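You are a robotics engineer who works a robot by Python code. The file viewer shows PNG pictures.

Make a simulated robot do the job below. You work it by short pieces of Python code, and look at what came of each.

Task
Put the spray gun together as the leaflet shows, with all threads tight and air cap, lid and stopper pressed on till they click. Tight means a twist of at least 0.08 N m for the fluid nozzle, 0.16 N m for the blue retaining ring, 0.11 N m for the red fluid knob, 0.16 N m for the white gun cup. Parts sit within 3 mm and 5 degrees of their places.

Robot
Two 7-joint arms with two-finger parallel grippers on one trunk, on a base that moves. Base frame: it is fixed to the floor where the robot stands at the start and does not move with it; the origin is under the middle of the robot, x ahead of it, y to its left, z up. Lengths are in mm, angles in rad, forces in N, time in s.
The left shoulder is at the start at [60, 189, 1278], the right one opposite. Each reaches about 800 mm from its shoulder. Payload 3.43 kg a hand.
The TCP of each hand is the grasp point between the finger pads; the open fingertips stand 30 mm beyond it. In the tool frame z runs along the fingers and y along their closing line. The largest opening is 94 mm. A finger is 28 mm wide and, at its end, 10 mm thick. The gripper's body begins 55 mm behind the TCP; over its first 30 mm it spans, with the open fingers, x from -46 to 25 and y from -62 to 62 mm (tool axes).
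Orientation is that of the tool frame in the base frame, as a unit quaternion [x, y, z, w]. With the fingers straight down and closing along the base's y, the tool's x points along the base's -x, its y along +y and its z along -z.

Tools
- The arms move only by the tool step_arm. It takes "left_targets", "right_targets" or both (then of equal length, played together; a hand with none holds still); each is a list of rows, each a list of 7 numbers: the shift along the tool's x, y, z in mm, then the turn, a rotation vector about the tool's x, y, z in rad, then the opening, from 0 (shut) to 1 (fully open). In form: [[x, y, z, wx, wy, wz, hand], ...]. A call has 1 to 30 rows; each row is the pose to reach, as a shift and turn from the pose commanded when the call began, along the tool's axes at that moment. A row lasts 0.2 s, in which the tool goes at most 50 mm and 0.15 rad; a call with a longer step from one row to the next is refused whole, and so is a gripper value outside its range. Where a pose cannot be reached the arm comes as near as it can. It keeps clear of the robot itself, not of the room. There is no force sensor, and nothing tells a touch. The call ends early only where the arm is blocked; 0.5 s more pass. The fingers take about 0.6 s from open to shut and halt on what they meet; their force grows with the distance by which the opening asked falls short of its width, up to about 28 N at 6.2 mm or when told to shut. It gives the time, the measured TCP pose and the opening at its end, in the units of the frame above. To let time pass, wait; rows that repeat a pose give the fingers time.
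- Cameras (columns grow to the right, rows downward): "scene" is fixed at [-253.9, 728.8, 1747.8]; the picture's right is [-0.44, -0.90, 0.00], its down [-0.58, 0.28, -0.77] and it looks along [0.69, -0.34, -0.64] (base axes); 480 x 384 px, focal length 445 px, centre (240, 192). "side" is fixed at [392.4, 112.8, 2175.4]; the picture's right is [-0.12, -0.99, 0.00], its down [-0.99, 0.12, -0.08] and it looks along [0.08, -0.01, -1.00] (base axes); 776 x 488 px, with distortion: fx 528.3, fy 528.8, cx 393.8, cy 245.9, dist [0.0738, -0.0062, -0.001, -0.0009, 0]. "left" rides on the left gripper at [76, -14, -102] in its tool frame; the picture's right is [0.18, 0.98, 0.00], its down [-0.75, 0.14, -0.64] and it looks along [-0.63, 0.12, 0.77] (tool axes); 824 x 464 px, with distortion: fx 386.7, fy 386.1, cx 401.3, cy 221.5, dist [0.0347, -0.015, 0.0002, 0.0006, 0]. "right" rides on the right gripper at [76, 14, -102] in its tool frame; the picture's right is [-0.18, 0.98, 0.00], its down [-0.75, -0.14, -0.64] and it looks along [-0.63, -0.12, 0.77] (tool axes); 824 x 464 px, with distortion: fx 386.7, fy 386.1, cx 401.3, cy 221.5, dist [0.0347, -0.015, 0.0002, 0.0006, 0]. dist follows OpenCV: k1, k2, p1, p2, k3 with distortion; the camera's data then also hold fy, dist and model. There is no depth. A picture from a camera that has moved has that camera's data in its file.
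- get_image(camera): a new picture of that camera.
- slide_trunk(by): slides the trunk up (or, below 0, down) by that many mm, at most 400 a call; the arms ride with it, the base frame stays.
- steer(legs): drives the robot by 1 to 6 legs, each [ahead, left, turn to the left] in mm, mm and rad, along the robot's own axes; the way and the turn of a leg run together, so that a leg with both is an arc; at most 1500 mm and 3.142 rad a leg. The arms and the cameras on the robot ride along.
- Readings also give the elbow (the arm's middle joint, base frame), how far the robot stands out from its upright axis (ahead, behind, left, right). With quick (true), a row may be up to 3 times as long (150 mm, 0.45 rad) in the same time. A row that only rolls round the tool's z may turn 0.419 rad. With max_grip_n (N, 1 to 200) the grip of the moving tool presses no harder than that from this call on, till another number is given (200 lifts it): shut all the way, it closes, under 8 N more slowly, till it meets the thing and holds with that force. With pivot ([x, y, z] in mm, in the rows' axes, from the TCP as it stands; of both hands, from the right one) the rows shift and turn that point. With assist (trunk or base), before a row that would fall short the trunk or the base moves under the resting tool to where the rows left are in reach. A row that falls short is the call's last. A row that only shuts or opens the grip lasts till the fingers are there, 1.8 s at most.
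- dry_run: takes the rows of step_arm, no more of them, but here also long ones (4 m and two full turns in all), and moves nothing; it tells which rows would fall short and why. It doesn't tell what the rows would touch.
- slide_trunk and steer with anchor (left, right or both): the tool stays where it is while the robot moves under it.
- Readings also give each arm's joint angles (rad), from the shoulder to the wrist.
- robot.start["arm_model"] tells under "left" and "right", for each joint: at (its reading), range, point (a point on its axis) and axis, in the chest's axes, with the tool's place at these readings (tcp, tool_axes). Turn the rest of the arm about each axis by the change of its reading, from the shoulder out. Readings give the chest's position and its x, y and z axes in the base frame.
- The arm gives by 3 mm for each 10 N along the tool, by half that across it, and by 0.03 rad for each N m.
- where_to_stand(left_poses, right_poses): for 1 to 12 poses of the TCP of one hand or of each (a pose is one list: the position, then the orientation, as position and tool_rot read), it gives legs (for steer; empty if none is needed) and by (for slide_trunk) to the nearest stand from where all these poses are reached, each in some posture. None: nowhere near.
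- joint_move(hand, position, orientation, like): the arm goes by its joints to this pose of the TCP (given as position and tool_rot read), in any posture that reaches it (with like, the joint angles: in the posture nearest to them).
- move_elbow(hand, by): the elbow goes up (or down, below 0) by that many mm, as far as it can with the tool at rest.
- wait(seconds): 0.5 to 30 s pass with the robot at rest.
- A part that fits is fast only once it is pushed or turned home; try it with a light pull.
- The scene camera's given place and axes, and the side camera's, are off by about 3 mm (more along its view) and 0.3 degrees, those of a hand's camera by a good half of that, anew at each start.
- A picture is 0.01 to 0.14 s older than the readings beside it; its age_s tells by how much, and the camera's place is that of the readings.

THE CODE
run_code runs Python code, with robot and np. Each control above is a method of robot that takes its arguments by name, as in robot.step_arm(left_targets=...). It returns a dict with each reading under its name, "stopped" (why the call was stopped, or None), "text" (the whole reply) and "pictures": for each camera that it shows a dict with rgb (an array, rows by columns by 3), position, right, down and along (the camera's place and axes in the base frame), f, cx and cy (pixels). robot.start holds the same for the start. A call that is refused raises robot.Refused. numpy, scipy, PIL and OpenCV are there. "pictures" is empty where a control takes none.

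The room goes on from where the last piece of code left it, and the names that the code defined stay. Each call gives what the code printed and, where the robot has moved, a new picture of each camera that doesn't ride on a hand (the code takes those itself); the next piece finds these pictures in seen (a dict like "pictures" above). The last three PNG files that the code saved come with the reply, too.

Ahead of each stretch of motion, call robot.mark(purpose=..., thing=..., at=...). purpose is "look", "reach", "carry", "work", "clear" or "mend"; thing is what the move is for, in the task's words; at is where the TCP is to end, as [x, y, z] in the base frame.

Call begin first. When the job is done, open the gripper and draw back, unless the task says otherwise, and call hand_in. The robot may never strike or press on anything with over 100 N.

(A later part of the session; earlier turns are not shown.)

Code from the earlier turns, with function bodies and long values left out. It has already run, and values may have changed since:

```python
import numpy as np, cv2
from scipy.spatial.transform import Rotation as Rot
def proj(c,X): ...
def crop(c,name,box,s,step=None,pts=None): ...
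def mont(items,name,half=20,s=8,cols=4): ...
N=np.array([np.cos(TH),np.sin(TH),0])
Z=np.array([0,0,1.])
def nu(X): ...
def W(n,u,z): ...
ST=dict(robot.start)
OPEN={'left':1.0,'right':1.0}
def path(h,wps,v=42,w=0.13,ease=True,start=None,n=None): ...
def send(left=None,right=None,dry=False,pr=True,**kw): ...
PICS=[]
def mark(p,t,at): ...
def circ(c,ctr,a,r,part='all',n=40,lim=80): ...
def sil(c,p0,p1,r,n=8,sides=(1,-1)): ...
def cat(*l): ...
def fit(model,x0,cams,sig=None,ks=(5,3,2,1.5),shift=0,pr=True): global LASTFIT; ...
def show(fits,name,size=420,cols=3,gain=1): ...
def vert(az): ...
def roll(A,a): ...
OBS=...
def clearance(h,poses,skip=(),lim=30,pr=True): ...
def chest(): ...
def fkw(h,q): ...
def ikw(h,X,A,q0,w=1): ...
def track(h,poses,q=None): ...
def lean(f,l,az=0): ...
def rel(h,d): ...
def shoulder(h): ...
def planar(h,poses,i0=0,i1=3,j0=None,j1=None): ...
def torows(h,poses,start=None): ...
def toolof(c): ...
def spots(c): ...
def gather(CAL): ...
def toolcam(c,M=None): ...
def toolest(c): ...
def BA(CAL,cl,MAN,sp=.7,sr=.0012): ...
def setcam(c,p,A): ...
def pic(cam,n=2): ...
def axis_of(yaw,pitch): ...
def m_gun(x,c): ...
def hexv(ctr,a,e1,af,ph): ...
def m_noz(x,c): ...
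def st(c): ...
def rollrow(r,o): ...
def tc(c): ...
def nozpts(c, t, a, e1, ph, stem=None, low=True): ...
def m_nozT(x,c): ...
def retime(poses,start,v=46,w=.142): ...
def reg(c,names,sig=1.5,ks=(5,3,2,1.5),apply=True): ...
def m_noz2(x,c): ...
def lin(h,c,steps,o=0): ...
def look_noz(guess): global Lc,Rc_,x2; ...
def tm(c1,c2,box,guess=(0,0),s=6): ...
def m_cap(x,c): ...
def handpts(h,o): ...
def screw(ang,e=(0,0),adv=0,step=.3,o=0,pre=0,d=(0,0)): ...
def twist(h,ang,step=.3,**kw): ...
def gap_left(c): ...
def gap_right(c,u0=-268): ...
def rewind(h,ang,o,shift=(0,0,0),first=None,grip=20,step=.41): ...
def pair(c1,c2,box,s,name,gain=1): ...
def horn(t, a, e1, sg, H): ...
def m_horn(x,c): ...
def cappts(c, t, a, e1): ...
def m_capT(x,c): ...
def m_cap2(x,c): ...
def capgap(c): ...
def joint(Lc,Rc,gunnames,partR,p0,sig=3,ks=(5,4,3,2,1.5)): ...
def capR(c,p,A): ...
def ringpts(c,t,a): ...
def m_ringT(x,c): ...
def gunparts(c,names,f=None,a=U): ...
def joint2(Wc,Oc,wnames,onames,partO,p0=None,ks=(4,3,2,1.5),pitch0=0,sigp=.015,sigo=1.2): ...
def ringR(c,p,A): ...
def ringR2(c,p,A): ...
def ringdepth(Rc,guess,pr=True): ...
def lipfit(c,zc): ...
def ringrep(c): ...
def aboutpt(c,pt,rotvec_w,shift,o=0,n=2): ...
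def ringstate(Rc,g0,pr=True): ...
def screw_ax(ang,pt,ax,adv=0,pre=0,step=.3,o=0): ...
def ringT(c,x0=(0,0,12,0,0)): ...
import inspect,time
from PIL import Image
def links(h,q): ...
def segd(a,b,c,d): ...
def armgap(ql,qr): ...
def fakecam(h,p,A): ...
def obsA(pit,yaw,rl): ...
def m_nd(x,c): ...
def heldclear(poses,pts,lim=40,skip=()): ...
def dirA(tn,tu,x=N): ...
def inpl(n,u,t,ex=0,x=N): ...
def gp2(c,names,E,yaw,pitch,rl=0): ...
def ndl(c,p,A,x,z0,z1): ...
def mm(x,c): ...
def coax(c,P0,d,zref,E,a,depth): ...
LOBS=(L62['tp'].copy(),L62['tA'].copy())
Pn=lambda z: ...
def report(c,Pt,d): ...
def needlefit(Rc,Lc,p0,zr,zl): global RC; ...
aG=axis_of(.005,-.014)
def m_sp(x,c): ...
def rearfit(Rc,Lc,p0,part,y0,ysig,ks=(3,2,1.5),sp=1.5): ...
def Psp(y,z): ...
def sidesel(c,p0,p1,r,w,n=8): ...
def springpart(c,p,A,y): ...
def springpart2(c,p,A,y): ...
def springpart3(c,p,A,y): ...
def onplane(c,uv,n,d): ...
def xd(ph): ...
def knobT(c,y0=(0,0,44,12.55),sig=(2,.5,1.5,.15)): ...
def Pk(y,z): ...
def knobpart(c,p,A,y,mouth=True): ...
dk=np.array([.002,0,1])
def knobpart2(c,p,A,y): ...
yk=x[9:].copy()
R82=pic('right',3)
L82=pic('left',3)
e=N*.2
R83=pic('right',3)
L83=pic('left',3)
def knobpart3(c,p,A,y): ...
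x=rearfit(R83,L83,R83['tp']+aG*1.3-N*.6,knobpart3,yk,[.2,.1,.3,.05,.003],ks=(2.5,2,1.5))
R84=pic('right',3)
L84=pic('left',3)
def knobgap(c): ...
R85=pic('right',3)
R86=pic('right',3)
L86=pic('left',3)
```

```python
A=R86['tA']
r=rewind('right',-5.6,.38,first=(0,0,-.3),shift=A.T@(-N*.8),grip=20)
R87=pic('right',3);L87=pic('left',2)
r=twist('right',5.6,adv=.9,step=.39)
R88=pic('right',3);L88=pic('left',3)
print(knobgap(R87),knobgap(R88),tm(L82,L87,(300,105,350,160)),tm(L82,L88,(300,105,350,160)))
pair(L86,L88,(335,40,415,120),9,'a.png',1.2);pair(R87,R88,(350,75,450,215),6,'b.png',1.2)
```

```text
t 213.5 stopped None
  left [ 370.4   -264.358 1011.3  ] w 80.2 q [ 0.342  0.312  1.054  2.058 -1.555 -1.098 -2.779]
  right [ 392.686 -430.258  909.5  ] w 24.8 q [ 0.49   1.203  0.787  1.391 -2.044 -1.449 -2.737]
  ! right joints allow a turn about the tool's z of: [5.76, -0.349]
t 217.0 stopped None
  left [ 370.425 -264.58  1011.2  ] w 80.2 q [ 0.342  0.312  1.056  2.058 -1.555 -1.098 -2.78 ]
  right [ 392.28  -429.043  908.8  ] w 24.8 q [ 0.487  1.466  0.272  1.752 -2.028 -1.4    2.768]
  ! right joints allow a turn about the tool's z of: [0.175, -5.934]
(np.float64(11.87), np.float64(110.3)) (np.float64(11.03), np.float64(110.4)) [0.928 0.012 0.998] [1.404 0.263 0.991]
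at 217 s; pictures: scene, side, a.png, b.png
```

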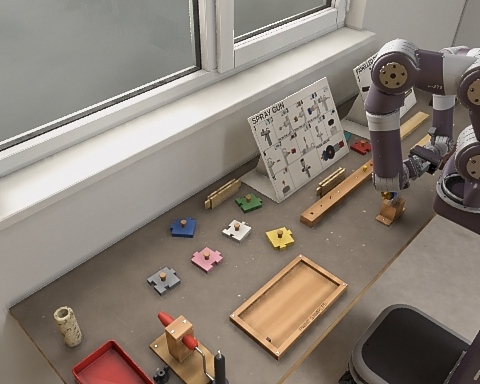

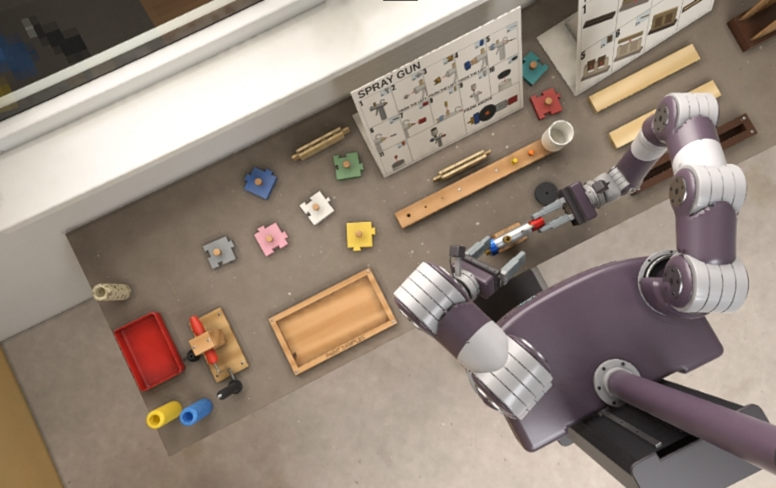

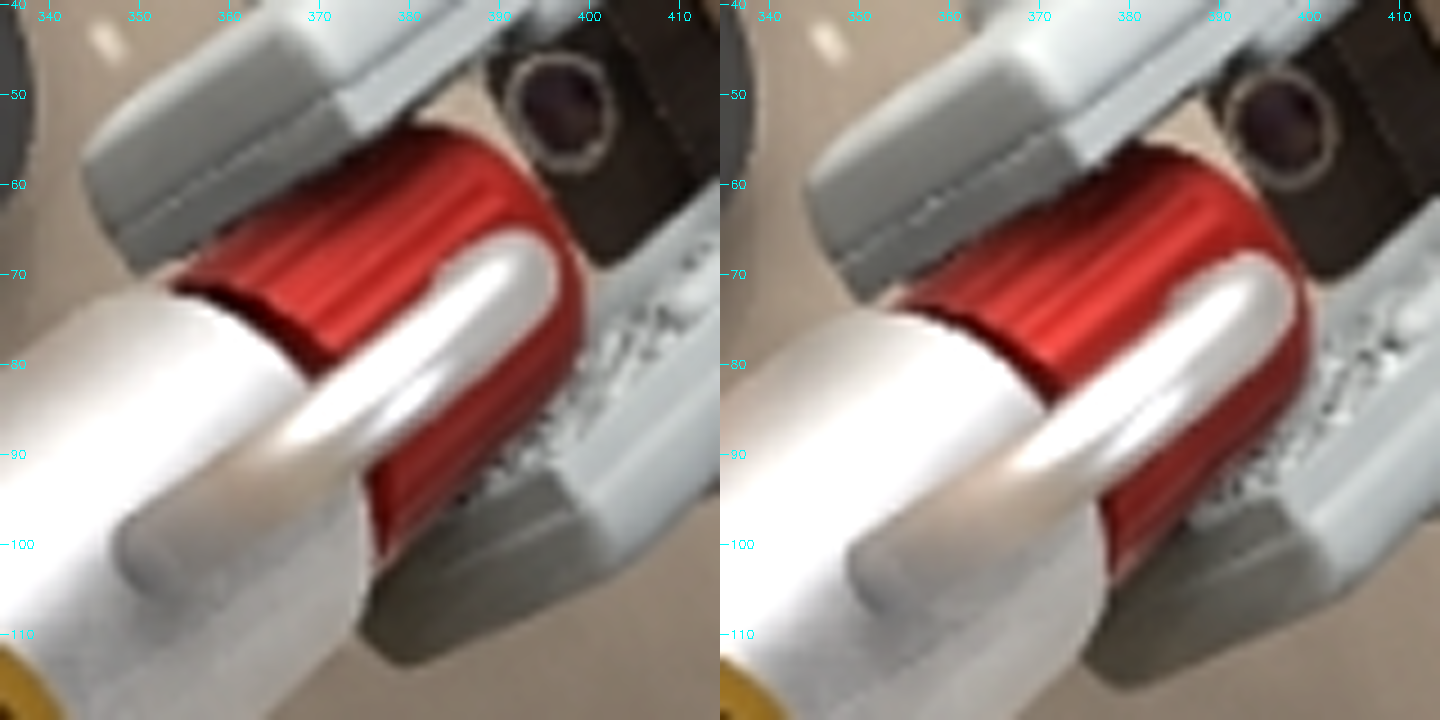

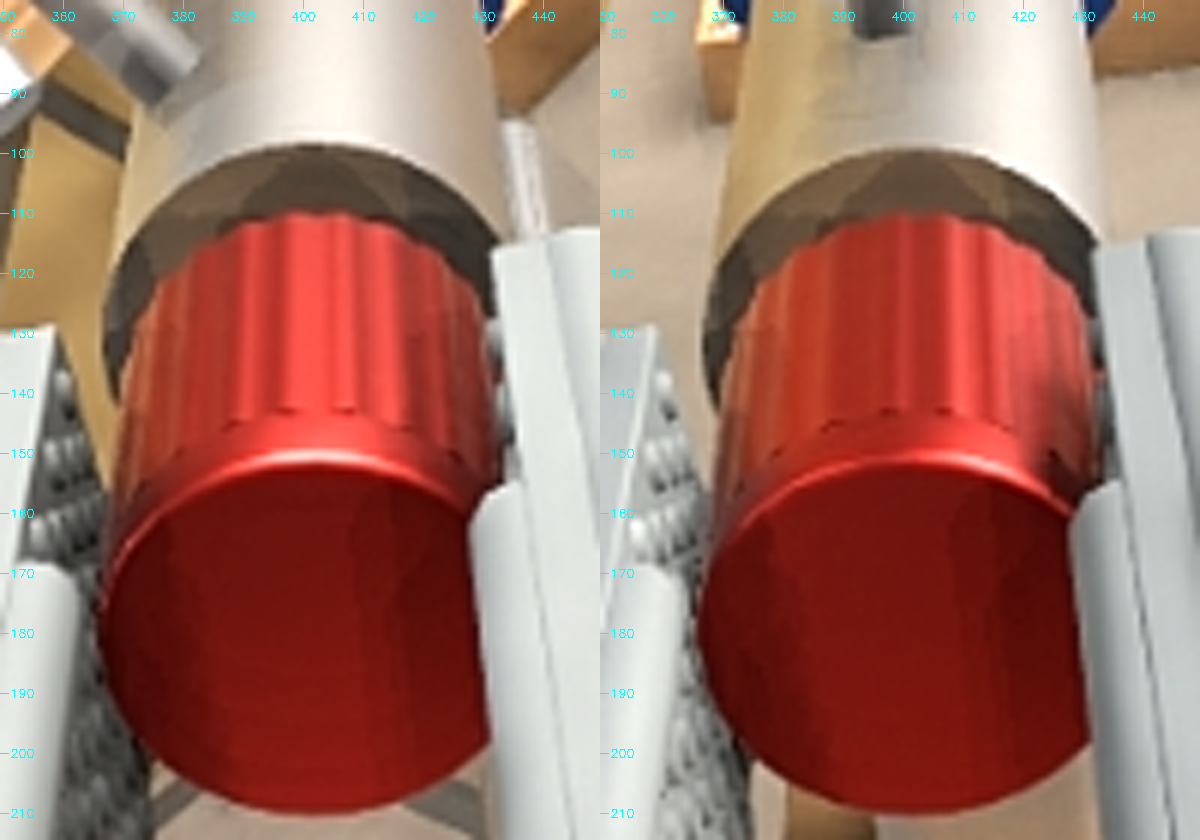

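```python
r=rewind('right',-5.6,.38,shift=R88['tA'].T@(N*.3),grip=20)
R89=pic('right',3);L89=pic('left',2)
r=twist('right',3.55,adv=.55,step=.36)
R90=pic('right',3);L90=pic('left',3)
print(knobgap(R89),knobgap(R90),tm(L82,L89,(300,105,350,160)),tm(L82,L90,(300,105,350,160)))
pair(L89,L90,(335,40,415,120),9,'a.png',1.2);pair(R89,R90,(350,75,450,215),6,'b.png',1.2)
```

```text
t 221.3 stopped None
  left [ 370.331 -264.546 1011.3  ] w 80.2 q [ 0.34   0.312  1.054  2.058 -1.555 -1.098 -2.779]
  right [ 392.197 -430.717  908.3  ] w 24.9 q [ 0.489  1.129  0.937  1.264 -2.049 -1.471 -2.693]
  ! right joints allow a turn about the tool's z of: [5.76, -0.349]
t 223.9 stopped None
  left [ 370.262 -264.734 1011.3  ] w 80.2 q [ 0.342  0.312  1.056  2.058 -1.555 -1.098 -2.78 ]
  right [ 393.273 -428.662  907.8  ] w 24.9 q [ 0.485  1.337  0.52   1.588 -2.03  -1.419  0.752]
  ! right joints allow a turn about the tool's z of: [2.269, -3.84]
(np.float64(10.83), np.float64(108.8)) (np.float64(10.42), np.float64(108.1)) [1.033 0.331 0.99 ] [-0.538  0.281  0.991]
at 224 s; pictures: scene, side, a.png, b.png
```

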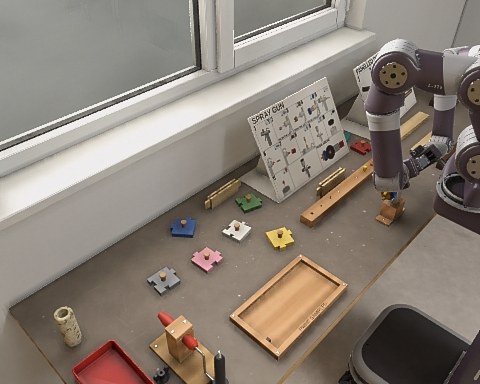

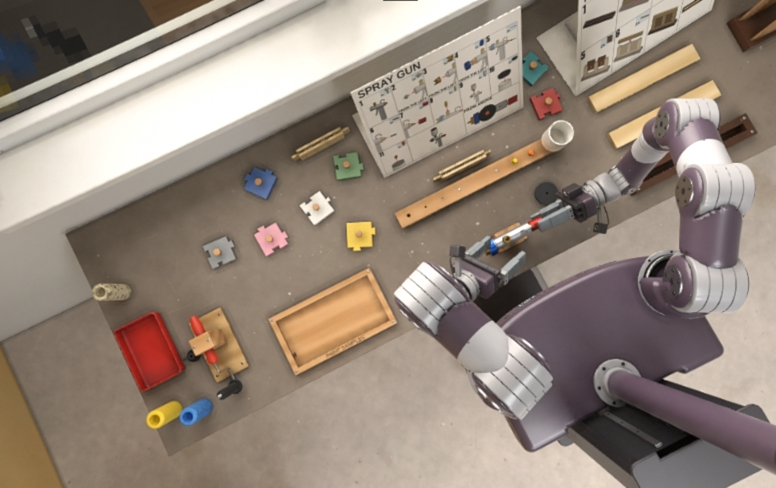

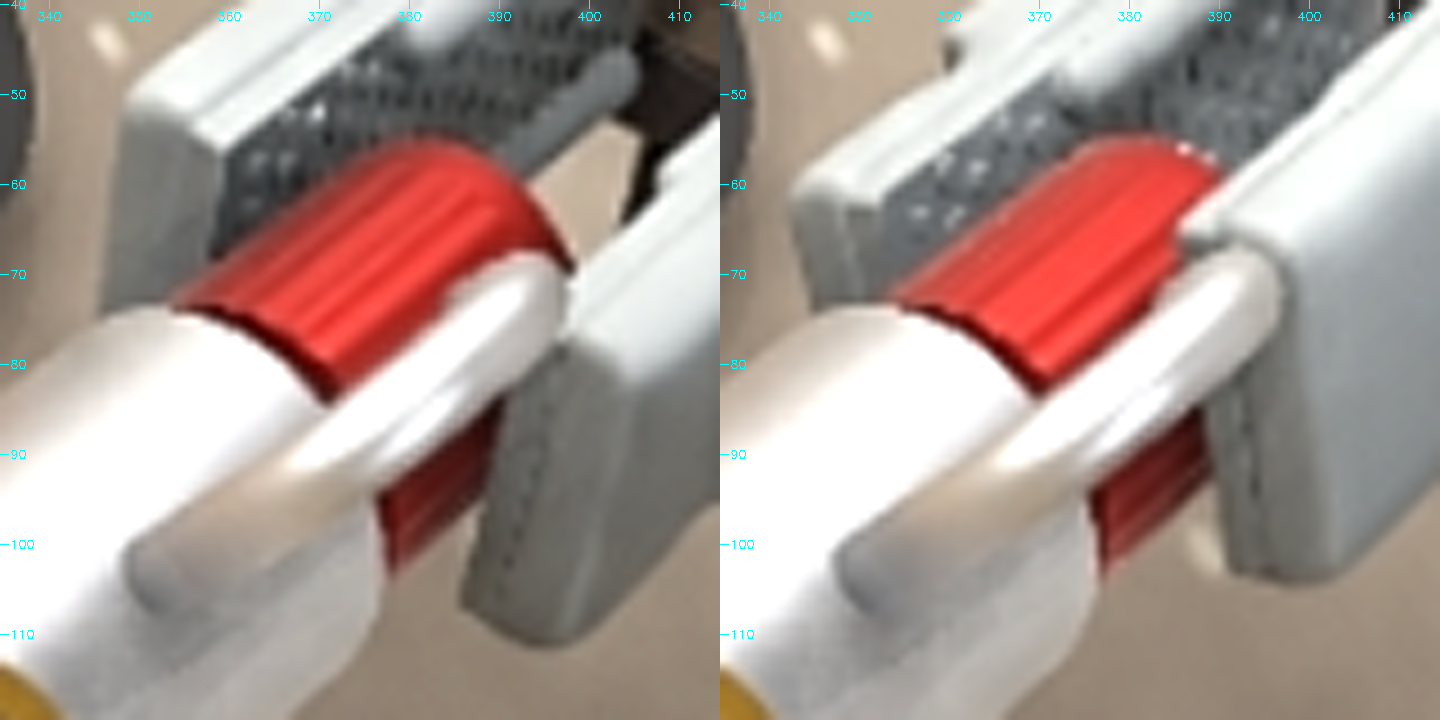

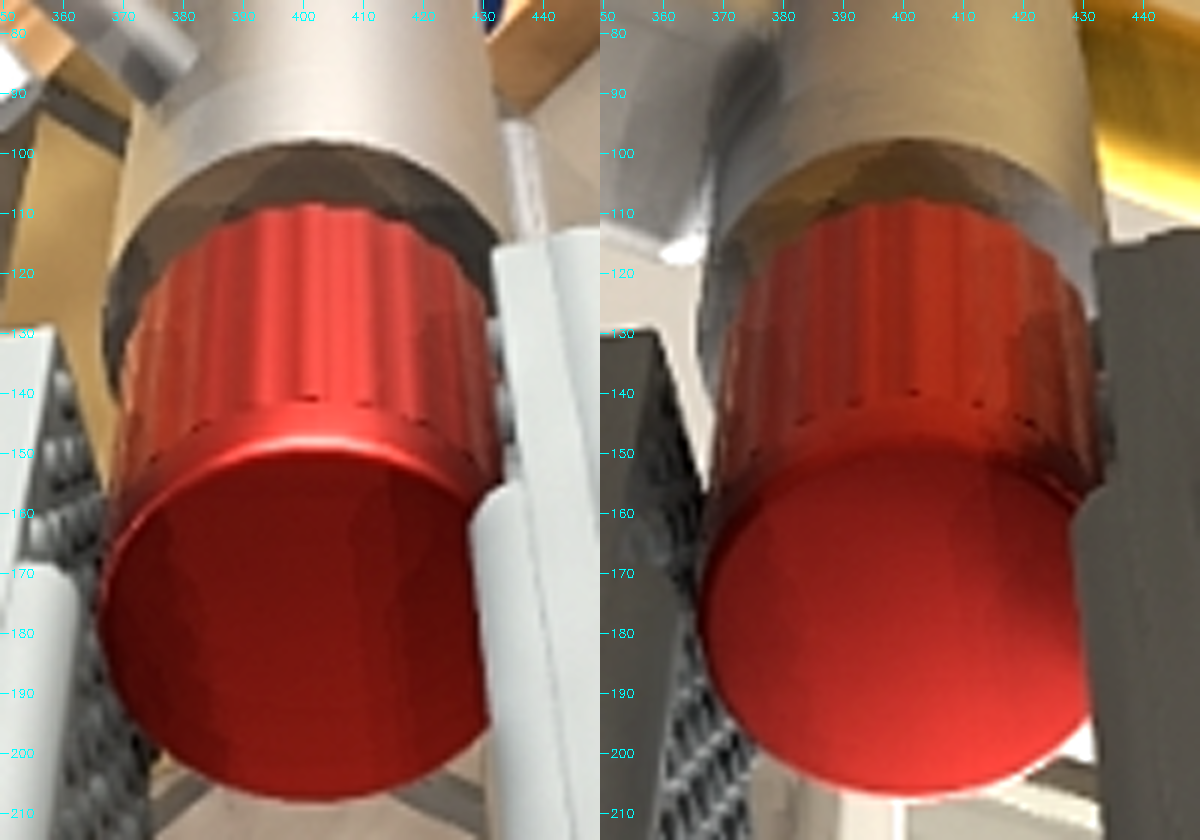

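```python
r=twist('right',.655,adv=.1,step=.33)
R91=pic('right',3);L91=pic('left',3)
print(knobgap(R91),tm(L90,L91,(300,105,350,160)))
pair(L90,L91,(335,40,415,120),9,'a.png',1.2);pair(R90,R91,(350,75,450,215),6,'b.png',1.3)
```

```text
t 224.7 stopped None
  left [ 370.365 -264.452 1011.2  ] w 80.2 q [ 0.34   0.312  1.054  2.058 -1.555 -1.098 -2.779]
  right [ 392.171 -428.47   908.   ] w 25.1 q [ 0.487  1.37   0.459  1.634 -2.03  -1.414  1.395]
  ! right joints allow a turn about the tool's z of: [1.571, -4.538]
(np.float64(10.63), np.float64(115.1)) [-1.269 -3.69   0.976]
at 225 s; pictures: scene, side, a.png, b.png
```

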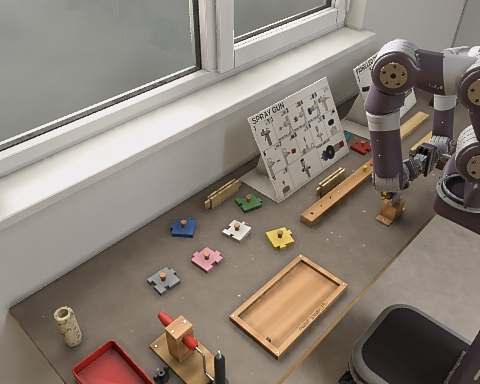

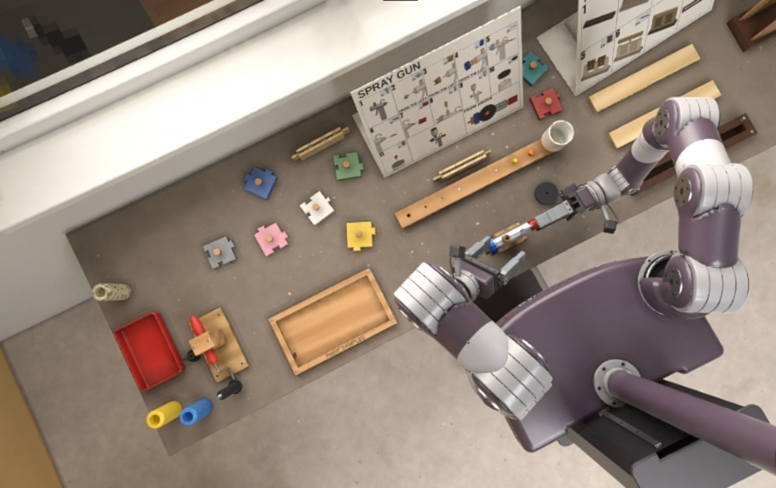

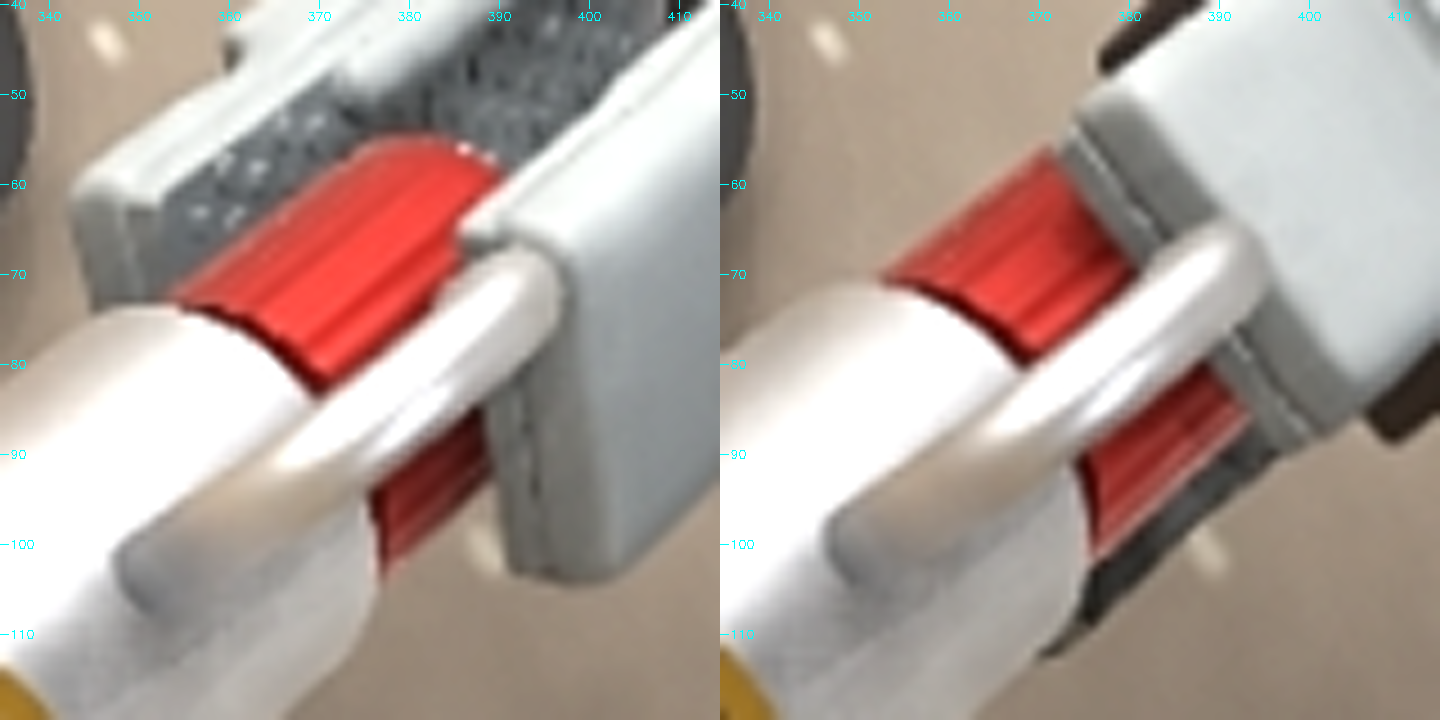

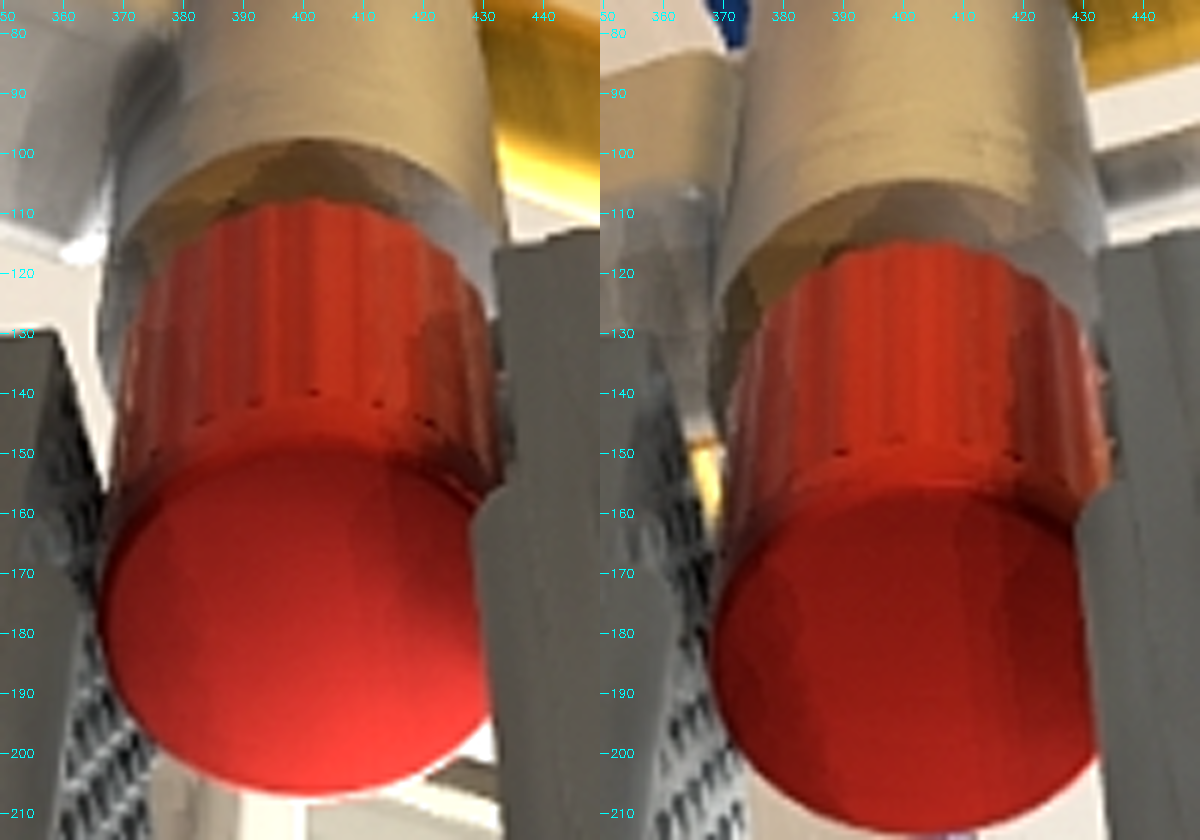

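```python
r=twist('right',.393,adv=0,step=.2,e=(-1.5,0))
R92=pic('right',3);L92=pic('left',3)
print(knobgap(R92),tm(L91,L92,(300,105,350,160)))
pair(L91,L92,(335,40,415,120),9,'a.png',1.2);pair(R91,R92,(350,75,450,225),6,'b.png',1.3)
```

```text
t 225.5 stopped None
  left [ 370.612 -264.65  1011.2  ] w 80.2 q [ 0.34   0.312  1.054  2.058 -1.555 -1.098 -2.779]
  right [ 394.404 -429.931  907.4  ] w 25.2 q [ 0.485  1.389  0.421  1.655 -2.028 -1.414  1.778]
  ! right joints allow a turn about the tool's z of: [1.222, -4.887]
(np.float64(10.43), np.float64(111.8)) [ 1.069 -0.265  0.991]
at 225 s; pictures: scene, side, a.png, b.png
```

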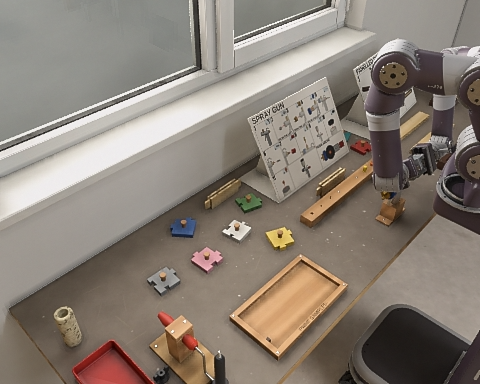

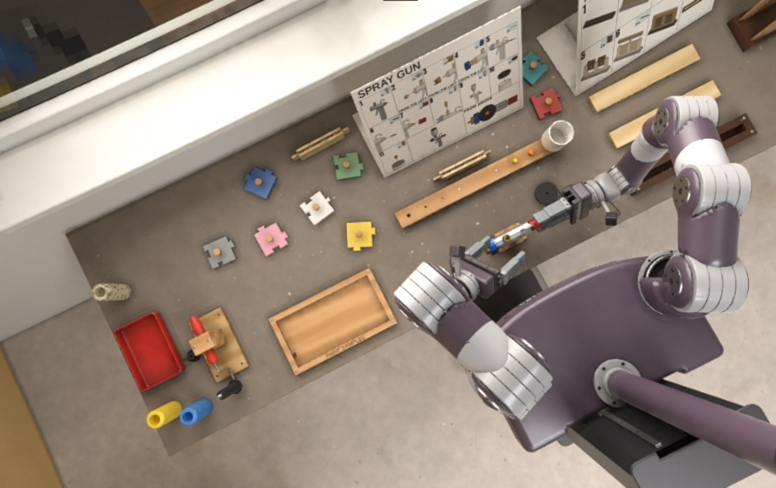

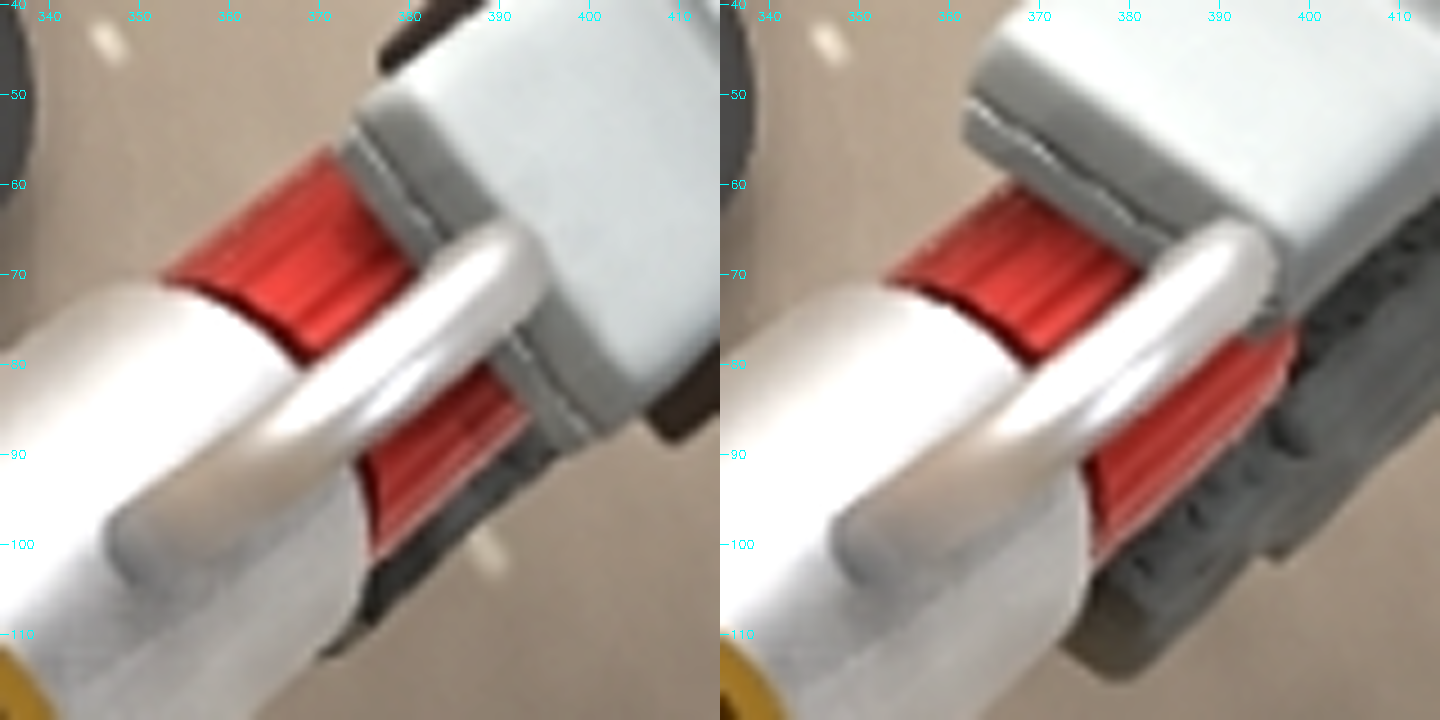

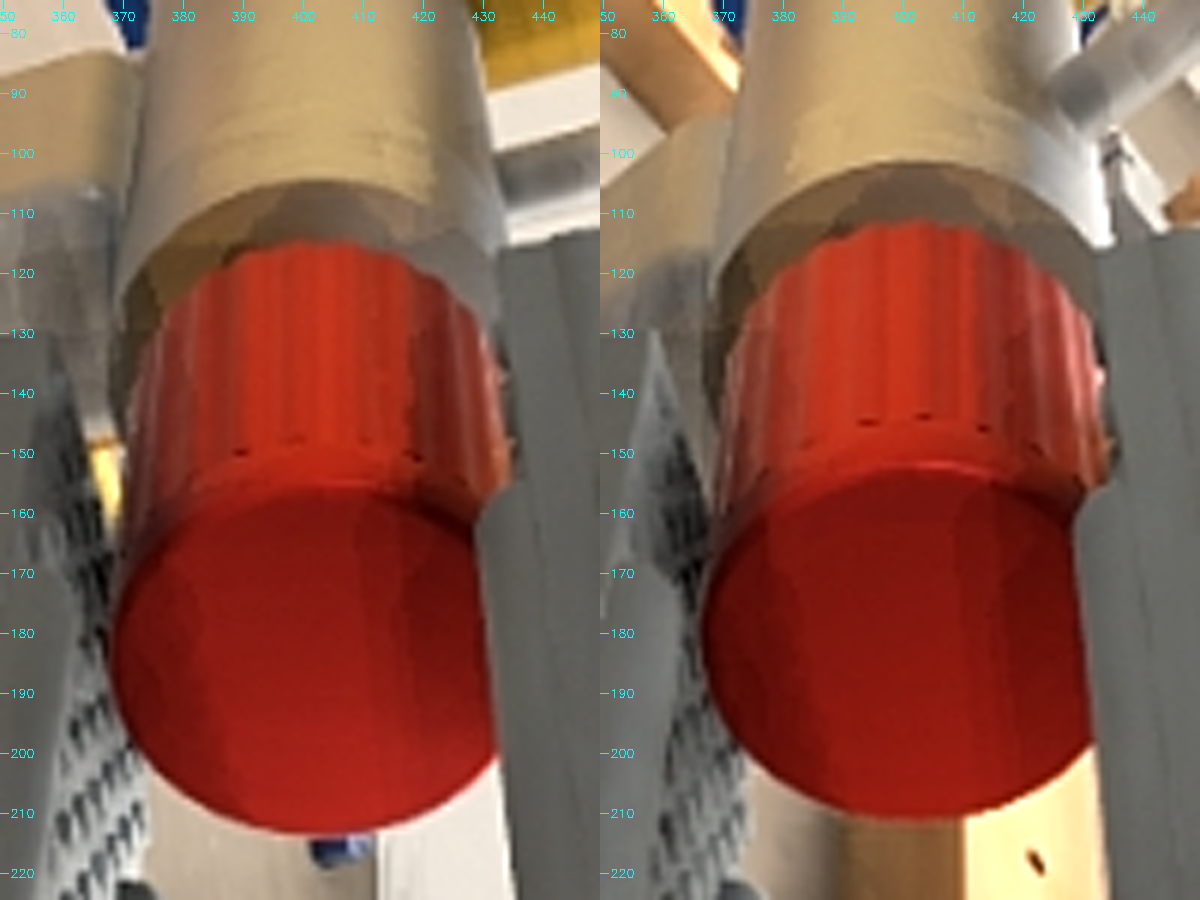

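```python
Lx=pic('left',2);Rx=pic('right',2);print(tm(L92,Lx,(300,105,350,160)),tm(R92,Rx,(370,90,435,200)),nu(Rx['tp']),ST['time'])
def views(X,maxd=420):
    sc=[]
    for c in PICS:
        if c['cam'] in('left','right'):
            d=X-np.array(c['position']);uv=proj(c,X)[0]
            if d@np.array(c['along'])>.55*np.linalg.norm(d) and 15<uv[0]<809 and 15<uv[1]<300 and np.linalg.norm(d)<maxd: sc.append((round(np.linalg.norm(d)),c['id'],c['cam'],uv.round().tolist()))
    return sorted(sc)
vf=views(W(562.5,-461,808));print(vf[:14]);vc=views(W(563,-569,850));print(vc[:14])
mont([(PICS[s[1]],s[3]) for s in vf[:8]],'a.png',half=40,s=5,cols=4)
c=PICS[12];i1=crop(c['rgb'],None,(150,0,245,100),8);i2=crop(c['rgb'],None,(60,0,150,90),8);i3=crop(PICS[1]['rgb'],None,(55,240,120,305),12)
H=max(i.shape[0] for i in(i1,i2,i3));Image.fromarray(np.hstack([np.pad(i,((0,H-i.shape[0]),(0,0),(0,0))) for i in(i1,i2,i3)])[::-1,::-1]).resize((1700,int(H*1700/(i1.shape[1]+i2.shape[1]+i3.shape[1])))).save('b.png')
```

```text
[ 0.003 -0.019  1.   ] [-0.036 -0.012  1.   ] [ 393.597 -429.952  907.823] 225.5
[(276, 146, 'right', [47.0, 266.0]), (279, 18, 'right', [773.0, 217.0]), (281, 16, 'right', [765.0, 200.0]), (379, 44, 'left', [669.0, 25.0]), (381, 36, 'left', [669.0, 26.0]), (385, 102, 'left', [178.0, 118.0]), (385, 105, 'left', [187.0, 133.0]), (386, 91, 'left', [180.0, 104.0]), (386, 97, 'left', [179.0, 118.0]), (387, 95, 'left', [179.0, 119.0]), (391, 40, 'left', [175.0, 101.0]), (393, 24, 'left', [185.0, 109.0]), (393, 43, 'left', [181.0, 111.0]), (393, 83, 'left', [185.0, 118.0])]
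[(375, 13, 'right', [434.0, 18.0])]
at 225 s; pictures: a.png, b.png
```

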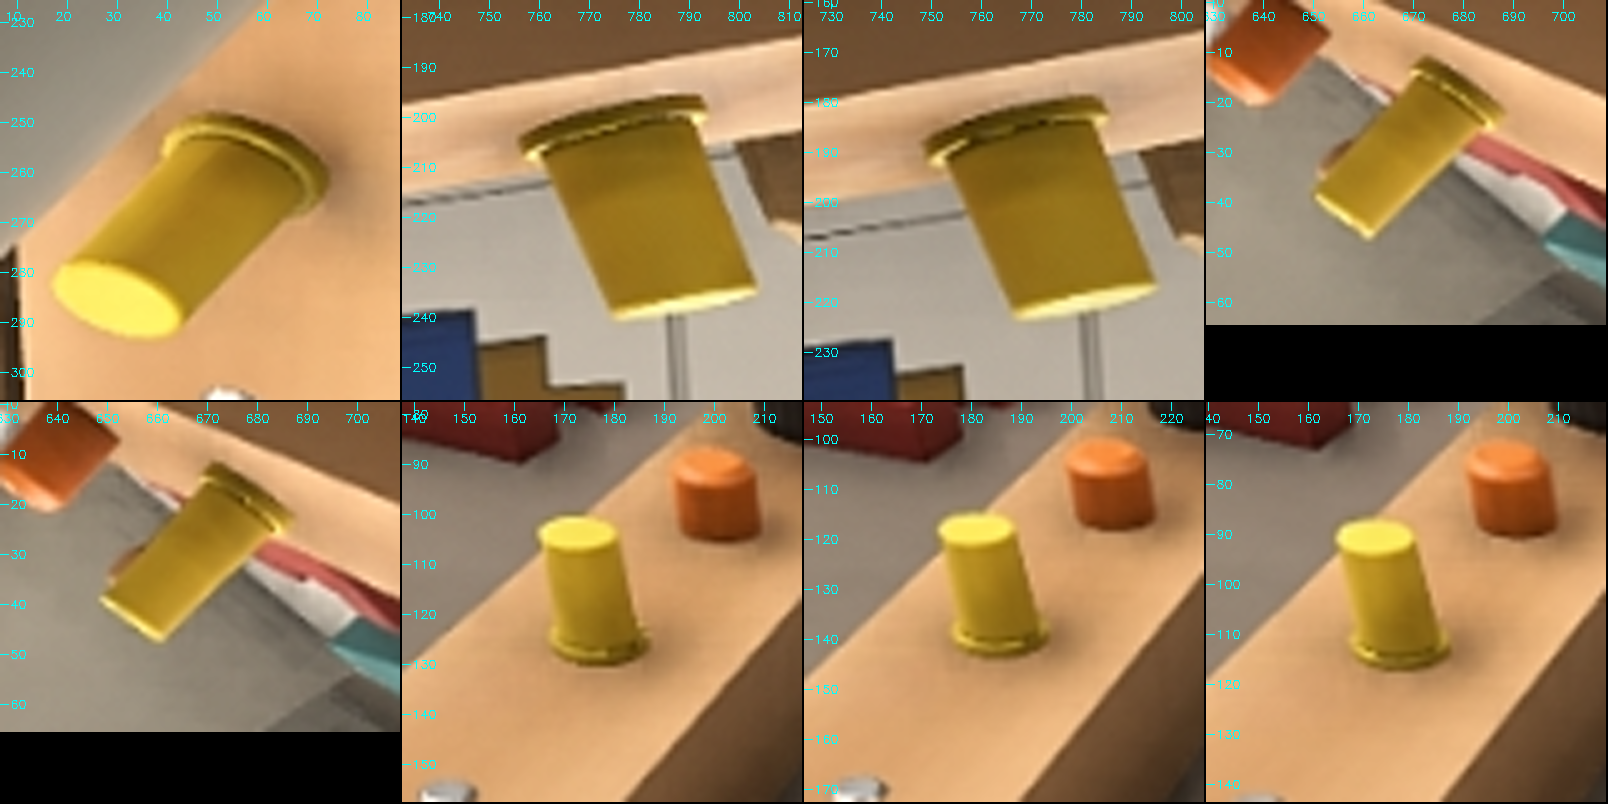

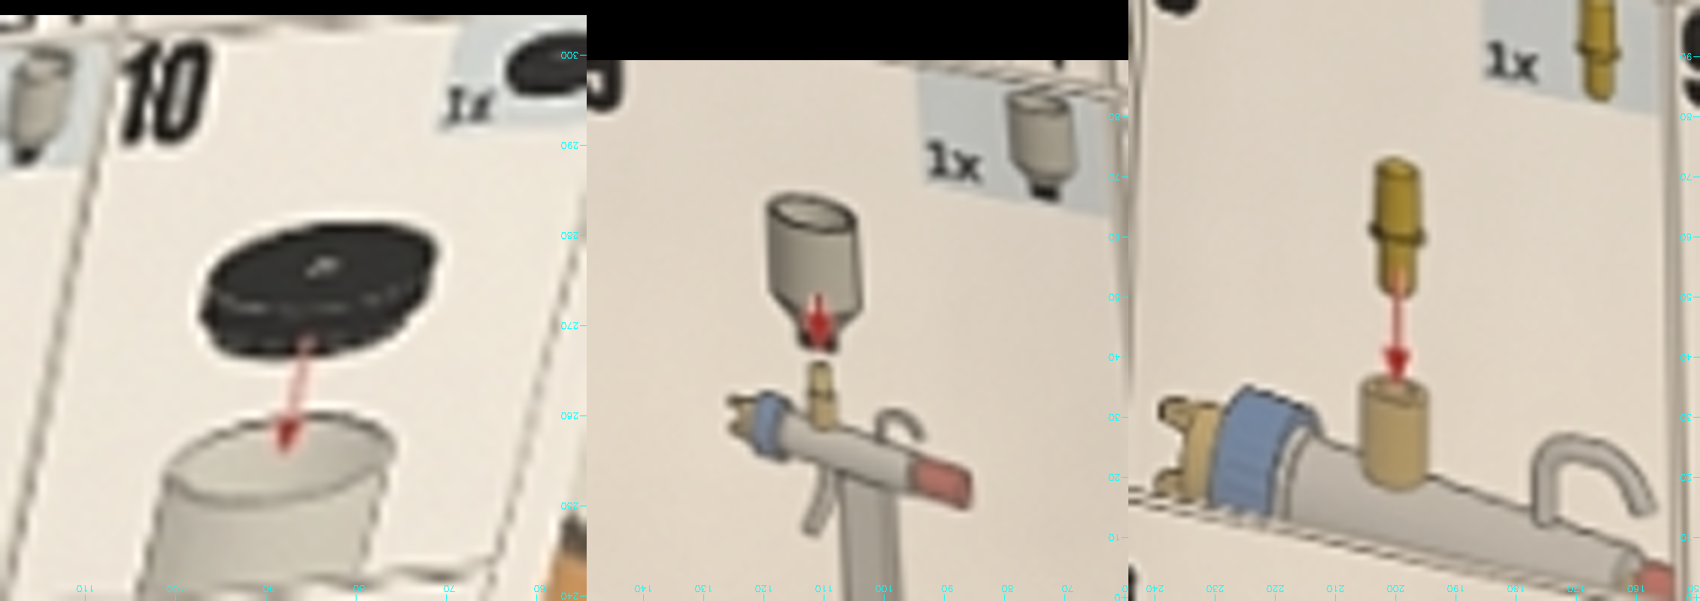

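```python
def m_fil(x,c):
    b=W(x[0],x[1],799.5);t=b+Z*x[2]
    return cat(circ(c,t,Z,x[3],'far'),sil(c,b+Z*4,t,x[3]),circ(c,b,Z,x[4],'near'))
XF=fit(m_fil,[562.5,-461,20,5.5,7],[PICS[i] for i in(146,18,44,102,105)],sig=[3,3,3,1,1],shift=1.2,ks=(5,3,2,1.5));show(LASTFIT,'a.png',300,5)
def m_st(x,c):
    b=W(x[0],x[1],799.5);t=b+Z*x[2]
    return cat(circ(c,t,Z,x[3]-1,(140,220)),sil(c,b,t-Z*2,x[3]),circ(c,b,Z,x[3],'near'))
XS=fit(m_st,[562.3,-508,12,7],[PICS[i] for i in(102,105,91)],sig=[3,3,3,1],shift=1.2,ks=(5,3,2,1.5));show(LASTFIT,'b.png',300,5)
IN0=W(392.7,-315.5,943.5);A0v=vert(0)
qv=np.array([-.7,.5,.5,1.9,0,.35,.7]);WORK=[]
for z,rolls in((975,[0]),(1060,np.arange(-3.4,2.3,.6))):
    for a in rolls:
        q,e=ikw('right',IN0*[1,1,0]+Z*z,roll(A0v,a),np.r_[qv[:6],.7+a])[:2];WORK.append(q)
print(WORK[0].round(2),WORK[6].round(2))
ql0=np.array(ST['left_joint angles']);res=[];rng=np.random.default_rng(2);t0=time.time()
KEY=[IN0-Z*20,IN0+Z*100+N*31,IN0+Z*100-N*31,IN0+Z*118,IN0+N*12,IN0-N*12]
while time.time()-t0<35:
    pit=rng.uniform(-8,12);yaw=rng.uniform(-5,25);rl=rng.uniform(-50,-20);p=W(rng.uniform(330,420),rng.uniform(-215,-150),rng.uniform(990,1060));A=obsA(pit,yaw,rl)
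    c=fakecam('left',p,A);uv=proj(c,KEY)
    if uv[:,1].min()<14 or uv[:,1].max()>235: continue
    lo=uv[uv[:,1]>85]
    if lo[:,0].min()<300 or lo[:,0].max()>490: continue
    q,e=ikw('left',p,A,ql0)[:2]
    if np.max(e)>1 or abs(q[6])>2.9 or q[5]<-1.9 or q[3]>2.4: continue
    g=min(armgap(q,Q) for Q in WORK)
    if g[0]<28: continue
    res.append((round(np.linalg.norm(c['position']-IN0-Z*50)),g,round(pit),round(yaw),round(rl),nu(p).round().tolist(),nu(c['position']).round().tolist(),q.round(2).tolist(),uv.round().tolist()[:4]))
for r in sorted(res)[:12]: print(r)
```

```text
fit [ 563.847 -459.245   19.363    5.563    7.432] rms 0.47 n ['55/56', '33/56', '52/56', '56/56', '55/56'] [[-1.4, -0.1, 0.9], [0.6, 1.6, -0.5], [0.3, -0.2, 0.8], [0.1, -0.3, 2.0], [0.4, -0.7, 2.4]]
fit [ 564.541 -511.098    5.866    6.791] rms 0.33 n ['56/56', '56/56', '56/56'] [[-0.0, -0.3, 0.6], [0.3, -0.4, 1.2], [0.2, 0.4, -0.5]]
[-0.74  0.39  0.53  2.   -0.    0.22  0.74] [-0.74  0.19  0.4   2.08 -0.    0.47  0.34]
(259, (34, 3, 3), -5, 7, -30, [394.0, -180.0, 1015.0], [428.0, -69.0, 1065.0], [0.69, 0.82, 0.91, 1.58, -2.14, -1.56, -2.76], [[327.0, 191.0], [401.0, 17.0], [478.0, 91.0], [463.0, 30.0]])
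(260, (33, 3, 3), -4, 12, -35, [387.0, -179.0, 1011.0], [417.0, -65.0, 1057.0], [0.75, 0.82, 0.94, 1.62, -2.11, -1.52, -2.73], [[325.0, 185.0], [417.0, 18.0], [486.0, 100.0], [477.0, 37.0]])
(261, (35, 3, 3), -4, 1, -23, [413.0, -179.0, 1011.0], [453.0, -72.0, 1067.0], [0.6, 0.86, 0.84, 1.49, -2.16, -1.61, -2.78], [[351.0, 194.0], [409.0, 15.0], [492.0, 78.0], [473.0, 20.0]])
(264, (34, 3, 4), 1, -4, -26, [413.0, -181.0, 1034.0], [464.0, -84.0, 1097.0], [0.57, 0.73, 0.82, 1.58, -2.2, -1.56, -2.67], [[327.0, 187.0], [386.0, 21.0], [467.0, 85.0], [450.0, 28.0]])
(264, (35, 3, 4), -4, 9, -45, [402.0, -175.0, 1010.0], [445.0, -62.0, 1047.0], [0.7, 0.85, 0.87, 1.59, -2.11, -1.56, -2.51], [[315.0, 180.0], [433.0, 34.0], [484.0, 120.0], [486.0, 61.0]])
(265, (31, 3, 3), 6, 4, -23, [405.0, -179.0, 1036.0], [438.0, -82.0, 1110.0], [0.64, 0.61, 0.89, 1.69, -2.14, -1.44, -2.78], [[356.0, 180.0], [409.0, 15.0], [494.0, 80.0], [474.0, 21.0]])
(266, (28, 3, 4), 10, 0, -26, [403.0, -183.0, 1051.0], [447.0, -94.0, 1130.0], [0.6, 0.52, 0.85, 1.75, -2.18, -1.41, -2.68], [[332.0, 172.0], [385.0, 15.0], [469.0, 82.0], [450.0, 25.0]])
(266, (31, 3, 4), -4, -2, -27, [409.0, -186.0, 1049.0], [459.0, -82.0, 1102.0], [0.57, 0.73, 0.84, 1.59, -2.19, -1.63, -2.68], [[302.0, 220.0], [357.0, 62.0], [437.0, 122.0], [418.0, 69.0]])
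(267, (39, 3, 3), -1, 4, -29, [393.0, -176.0, 1032.0], [433.0, -70.0, 1090.0], [0.68, 0.72, 0.89, 1.64, -2.18, -1.53, -2.72], [[316.0, 185.0], [382.0, 19.0], [459.0, 91.0], [443.0, 31.0]])
(269, (31, 3, 3), -2, 16, -40, [388.0, -177.0, 1034.0], [415.0, -62.0, 1081.0], [0.78, 0.68, 0.95, 1.74, -2.07, -1.48, -2.65], [[311.0, 198.0], [410.0, 54.0], [469.0, 136.0], [464.0, 77.0]])
(269, (40, 3, 3), -3, 23, -33, [354.0, -178.0, 1029.0], [360.0, -63.0, 1080.0], [0.96, 0.68, 1.06, 1.77, -2.12, -1.42, -2.89], [[315.0, 189.0], [395.0, 28.0], [463.0, 105.0], [451.0, 44.0]])
(270, (28, 3, 3), -4, 17, -49, [419.0, -178.0, 1026.0], [450.0, -60.0, 1059.0], [0.69, 0.77, 0.9, 1.67, -1.98, -1.55, -2.46], [[315.0, 224.0], [439.0, 104.0], [481.0, 187.0], [486.0, 134.0]])
at 225 s; pictures: a.png, b.png
```

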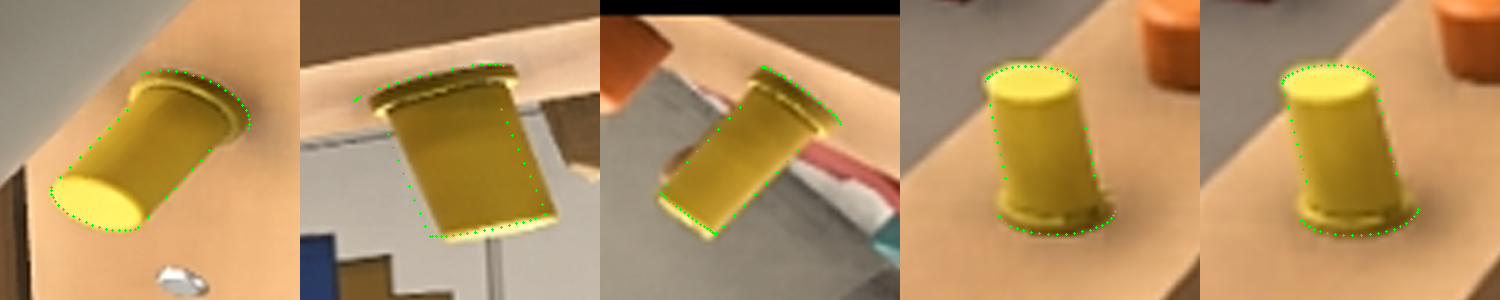

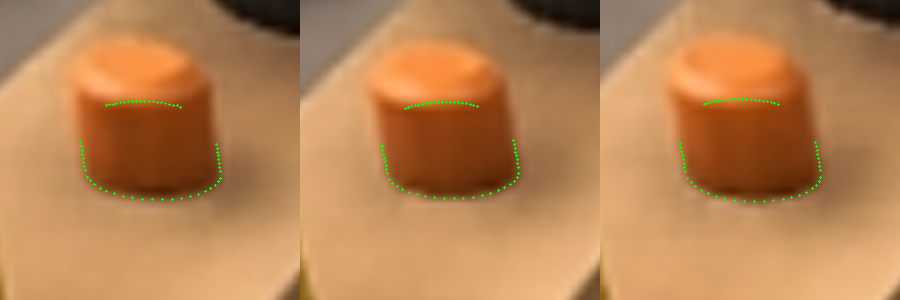

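```python
OBS['tail']=('b',(380,407),(-418,-386),921);OBS['filter']=('c',563,-461,7,820)
p0,A0=R92['tp'].copy(),R92['tA'];PF=W(563,-461,864)
AO2=obsA(-3,10,-36);PO2=W(392,-176,1028);print(proj(fakecam('left',PO2,AO2),KEY).round().tolist())
A3=inpl(478,-470,.5,x=-N);Amid=Rot.from_rotvec(.55*Rot.from_matrix(A3@A0.T).as_rotvec()).as_matrix()@A0
OPEN['right']=.4
wps=[(p0-aG*24,A0,.4,20),(p0-aG*36,A0,.4),(W(432,-478,925),Amid,.36),(W(482,-470,925),A3,.33),(W(552,-462,893),inpl(552,-462,.08,x=-N),.3),(PF,A0v,.3)]
ps=path('right',wps,start=(p0,A0),w=.138);m=len(ps)
ps=retime(planar('right',ps,m-9,m-6),(p0,A0),w=.147);ps=[(p0,A0,.4)]+ps
tr=track('right',ps);print(len(ps));print(tr.round(2)[-12:])
cl=clearance('right',ps[3:],lim=45)
pl=path('left',[(PO2,AO2,.9)],start=LOBS);tl=track('left',pl);print(tl.round(2));clearance('left',pl,lim=45)
rr_=torows('right',ps,start=(p0,A0));r=send(torows('left',pl,start=LOBS),rr_,dry=True)
```

```text
[[312.0, 193.0], [401.0, 38.0], [467.0, 116.0], [458.0, 57.0], [317.0, 165.0], [342.0, 188.0]]
22
[[ 0.36  0.66  0.65  2.03 -1.35 -0.71  1.1   0.  ]
 [ 0.27  0.56  0.74  2.04 -1.11 -0.66  0.95  0.  ]
 [ 0.16  0.45  0.83  2.04 -0.83 -0.61  0.79  0.  ]
 [ 0.04  0.37  0.91  2.02 -0.52 -0.57  0.61  0.  ]
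 [-0.08  0.34  0.94  2.01 -0.2  -0.57  0.41  0.  ]
 [-0.15  0.34  0.95  1.99 -0.   -0.59  0.26  0.  ]
 [-0.15  0.36  0.94  1.96 -0.   -0.59  0.21  0.  ]
 [-0.15  0.4   0.89  1.9  -0.   -0.47  0.17  0.  ]
 [-0.15  0.49  0.8   1.8  -0.   -0.24  0.16  0.  ]
 [-0.15  0.63  0.65  1.69 -0.03 -0.    0.19  0.  ]
 [-0.14  0.78  0.57  1.54  0.    0.21  0.15  0.  ]
 [-0.14  0.87  0.53  1.45  0.    0.3   0.14  0.  ]]
right 19 clear {('gun', 'fingers'): (34.5, 3), ('hook', 'fingers'): (44.0, 2), ('tail', 'fingers'): (17.0, 3), ('hook', 'body'): (44.5, 12), ('cup', 'fingers'): (39.8, 16), ('filter', 'fingers'): (15.8, 18), ('stopper', 'fingers'): (25.6, 18), ('cup', 'body'): (27.0, 18), ('rack', 'fingers'): (34.0, 18)}
[[ 0.42  0.37  1.05  2.01 -1.65 -1.14 -2.78  0.  ]
 [ 0.55  0.48  1.02  1.91 -1.84 -1.22 -2.74  0.  ]
 [ 0.64  0.59  0.98  1.81 -1.98 -1.33 -2.71  0.  ]
 [ 0.7   0.69  0.94  1.71 -2.09 -1.46 -2.68  0.  ]
 [ 0.73  0.74  0.92  1.66 -2.13 -1.53 -2.66  0.  ]]
left 5 clear {('gun', 'fingers'): (43.3, 0), ('capon', 'fingers'): (31.9, 0)}
22 rows: every row is in reach
at 225 s; pictures: scene, side
```

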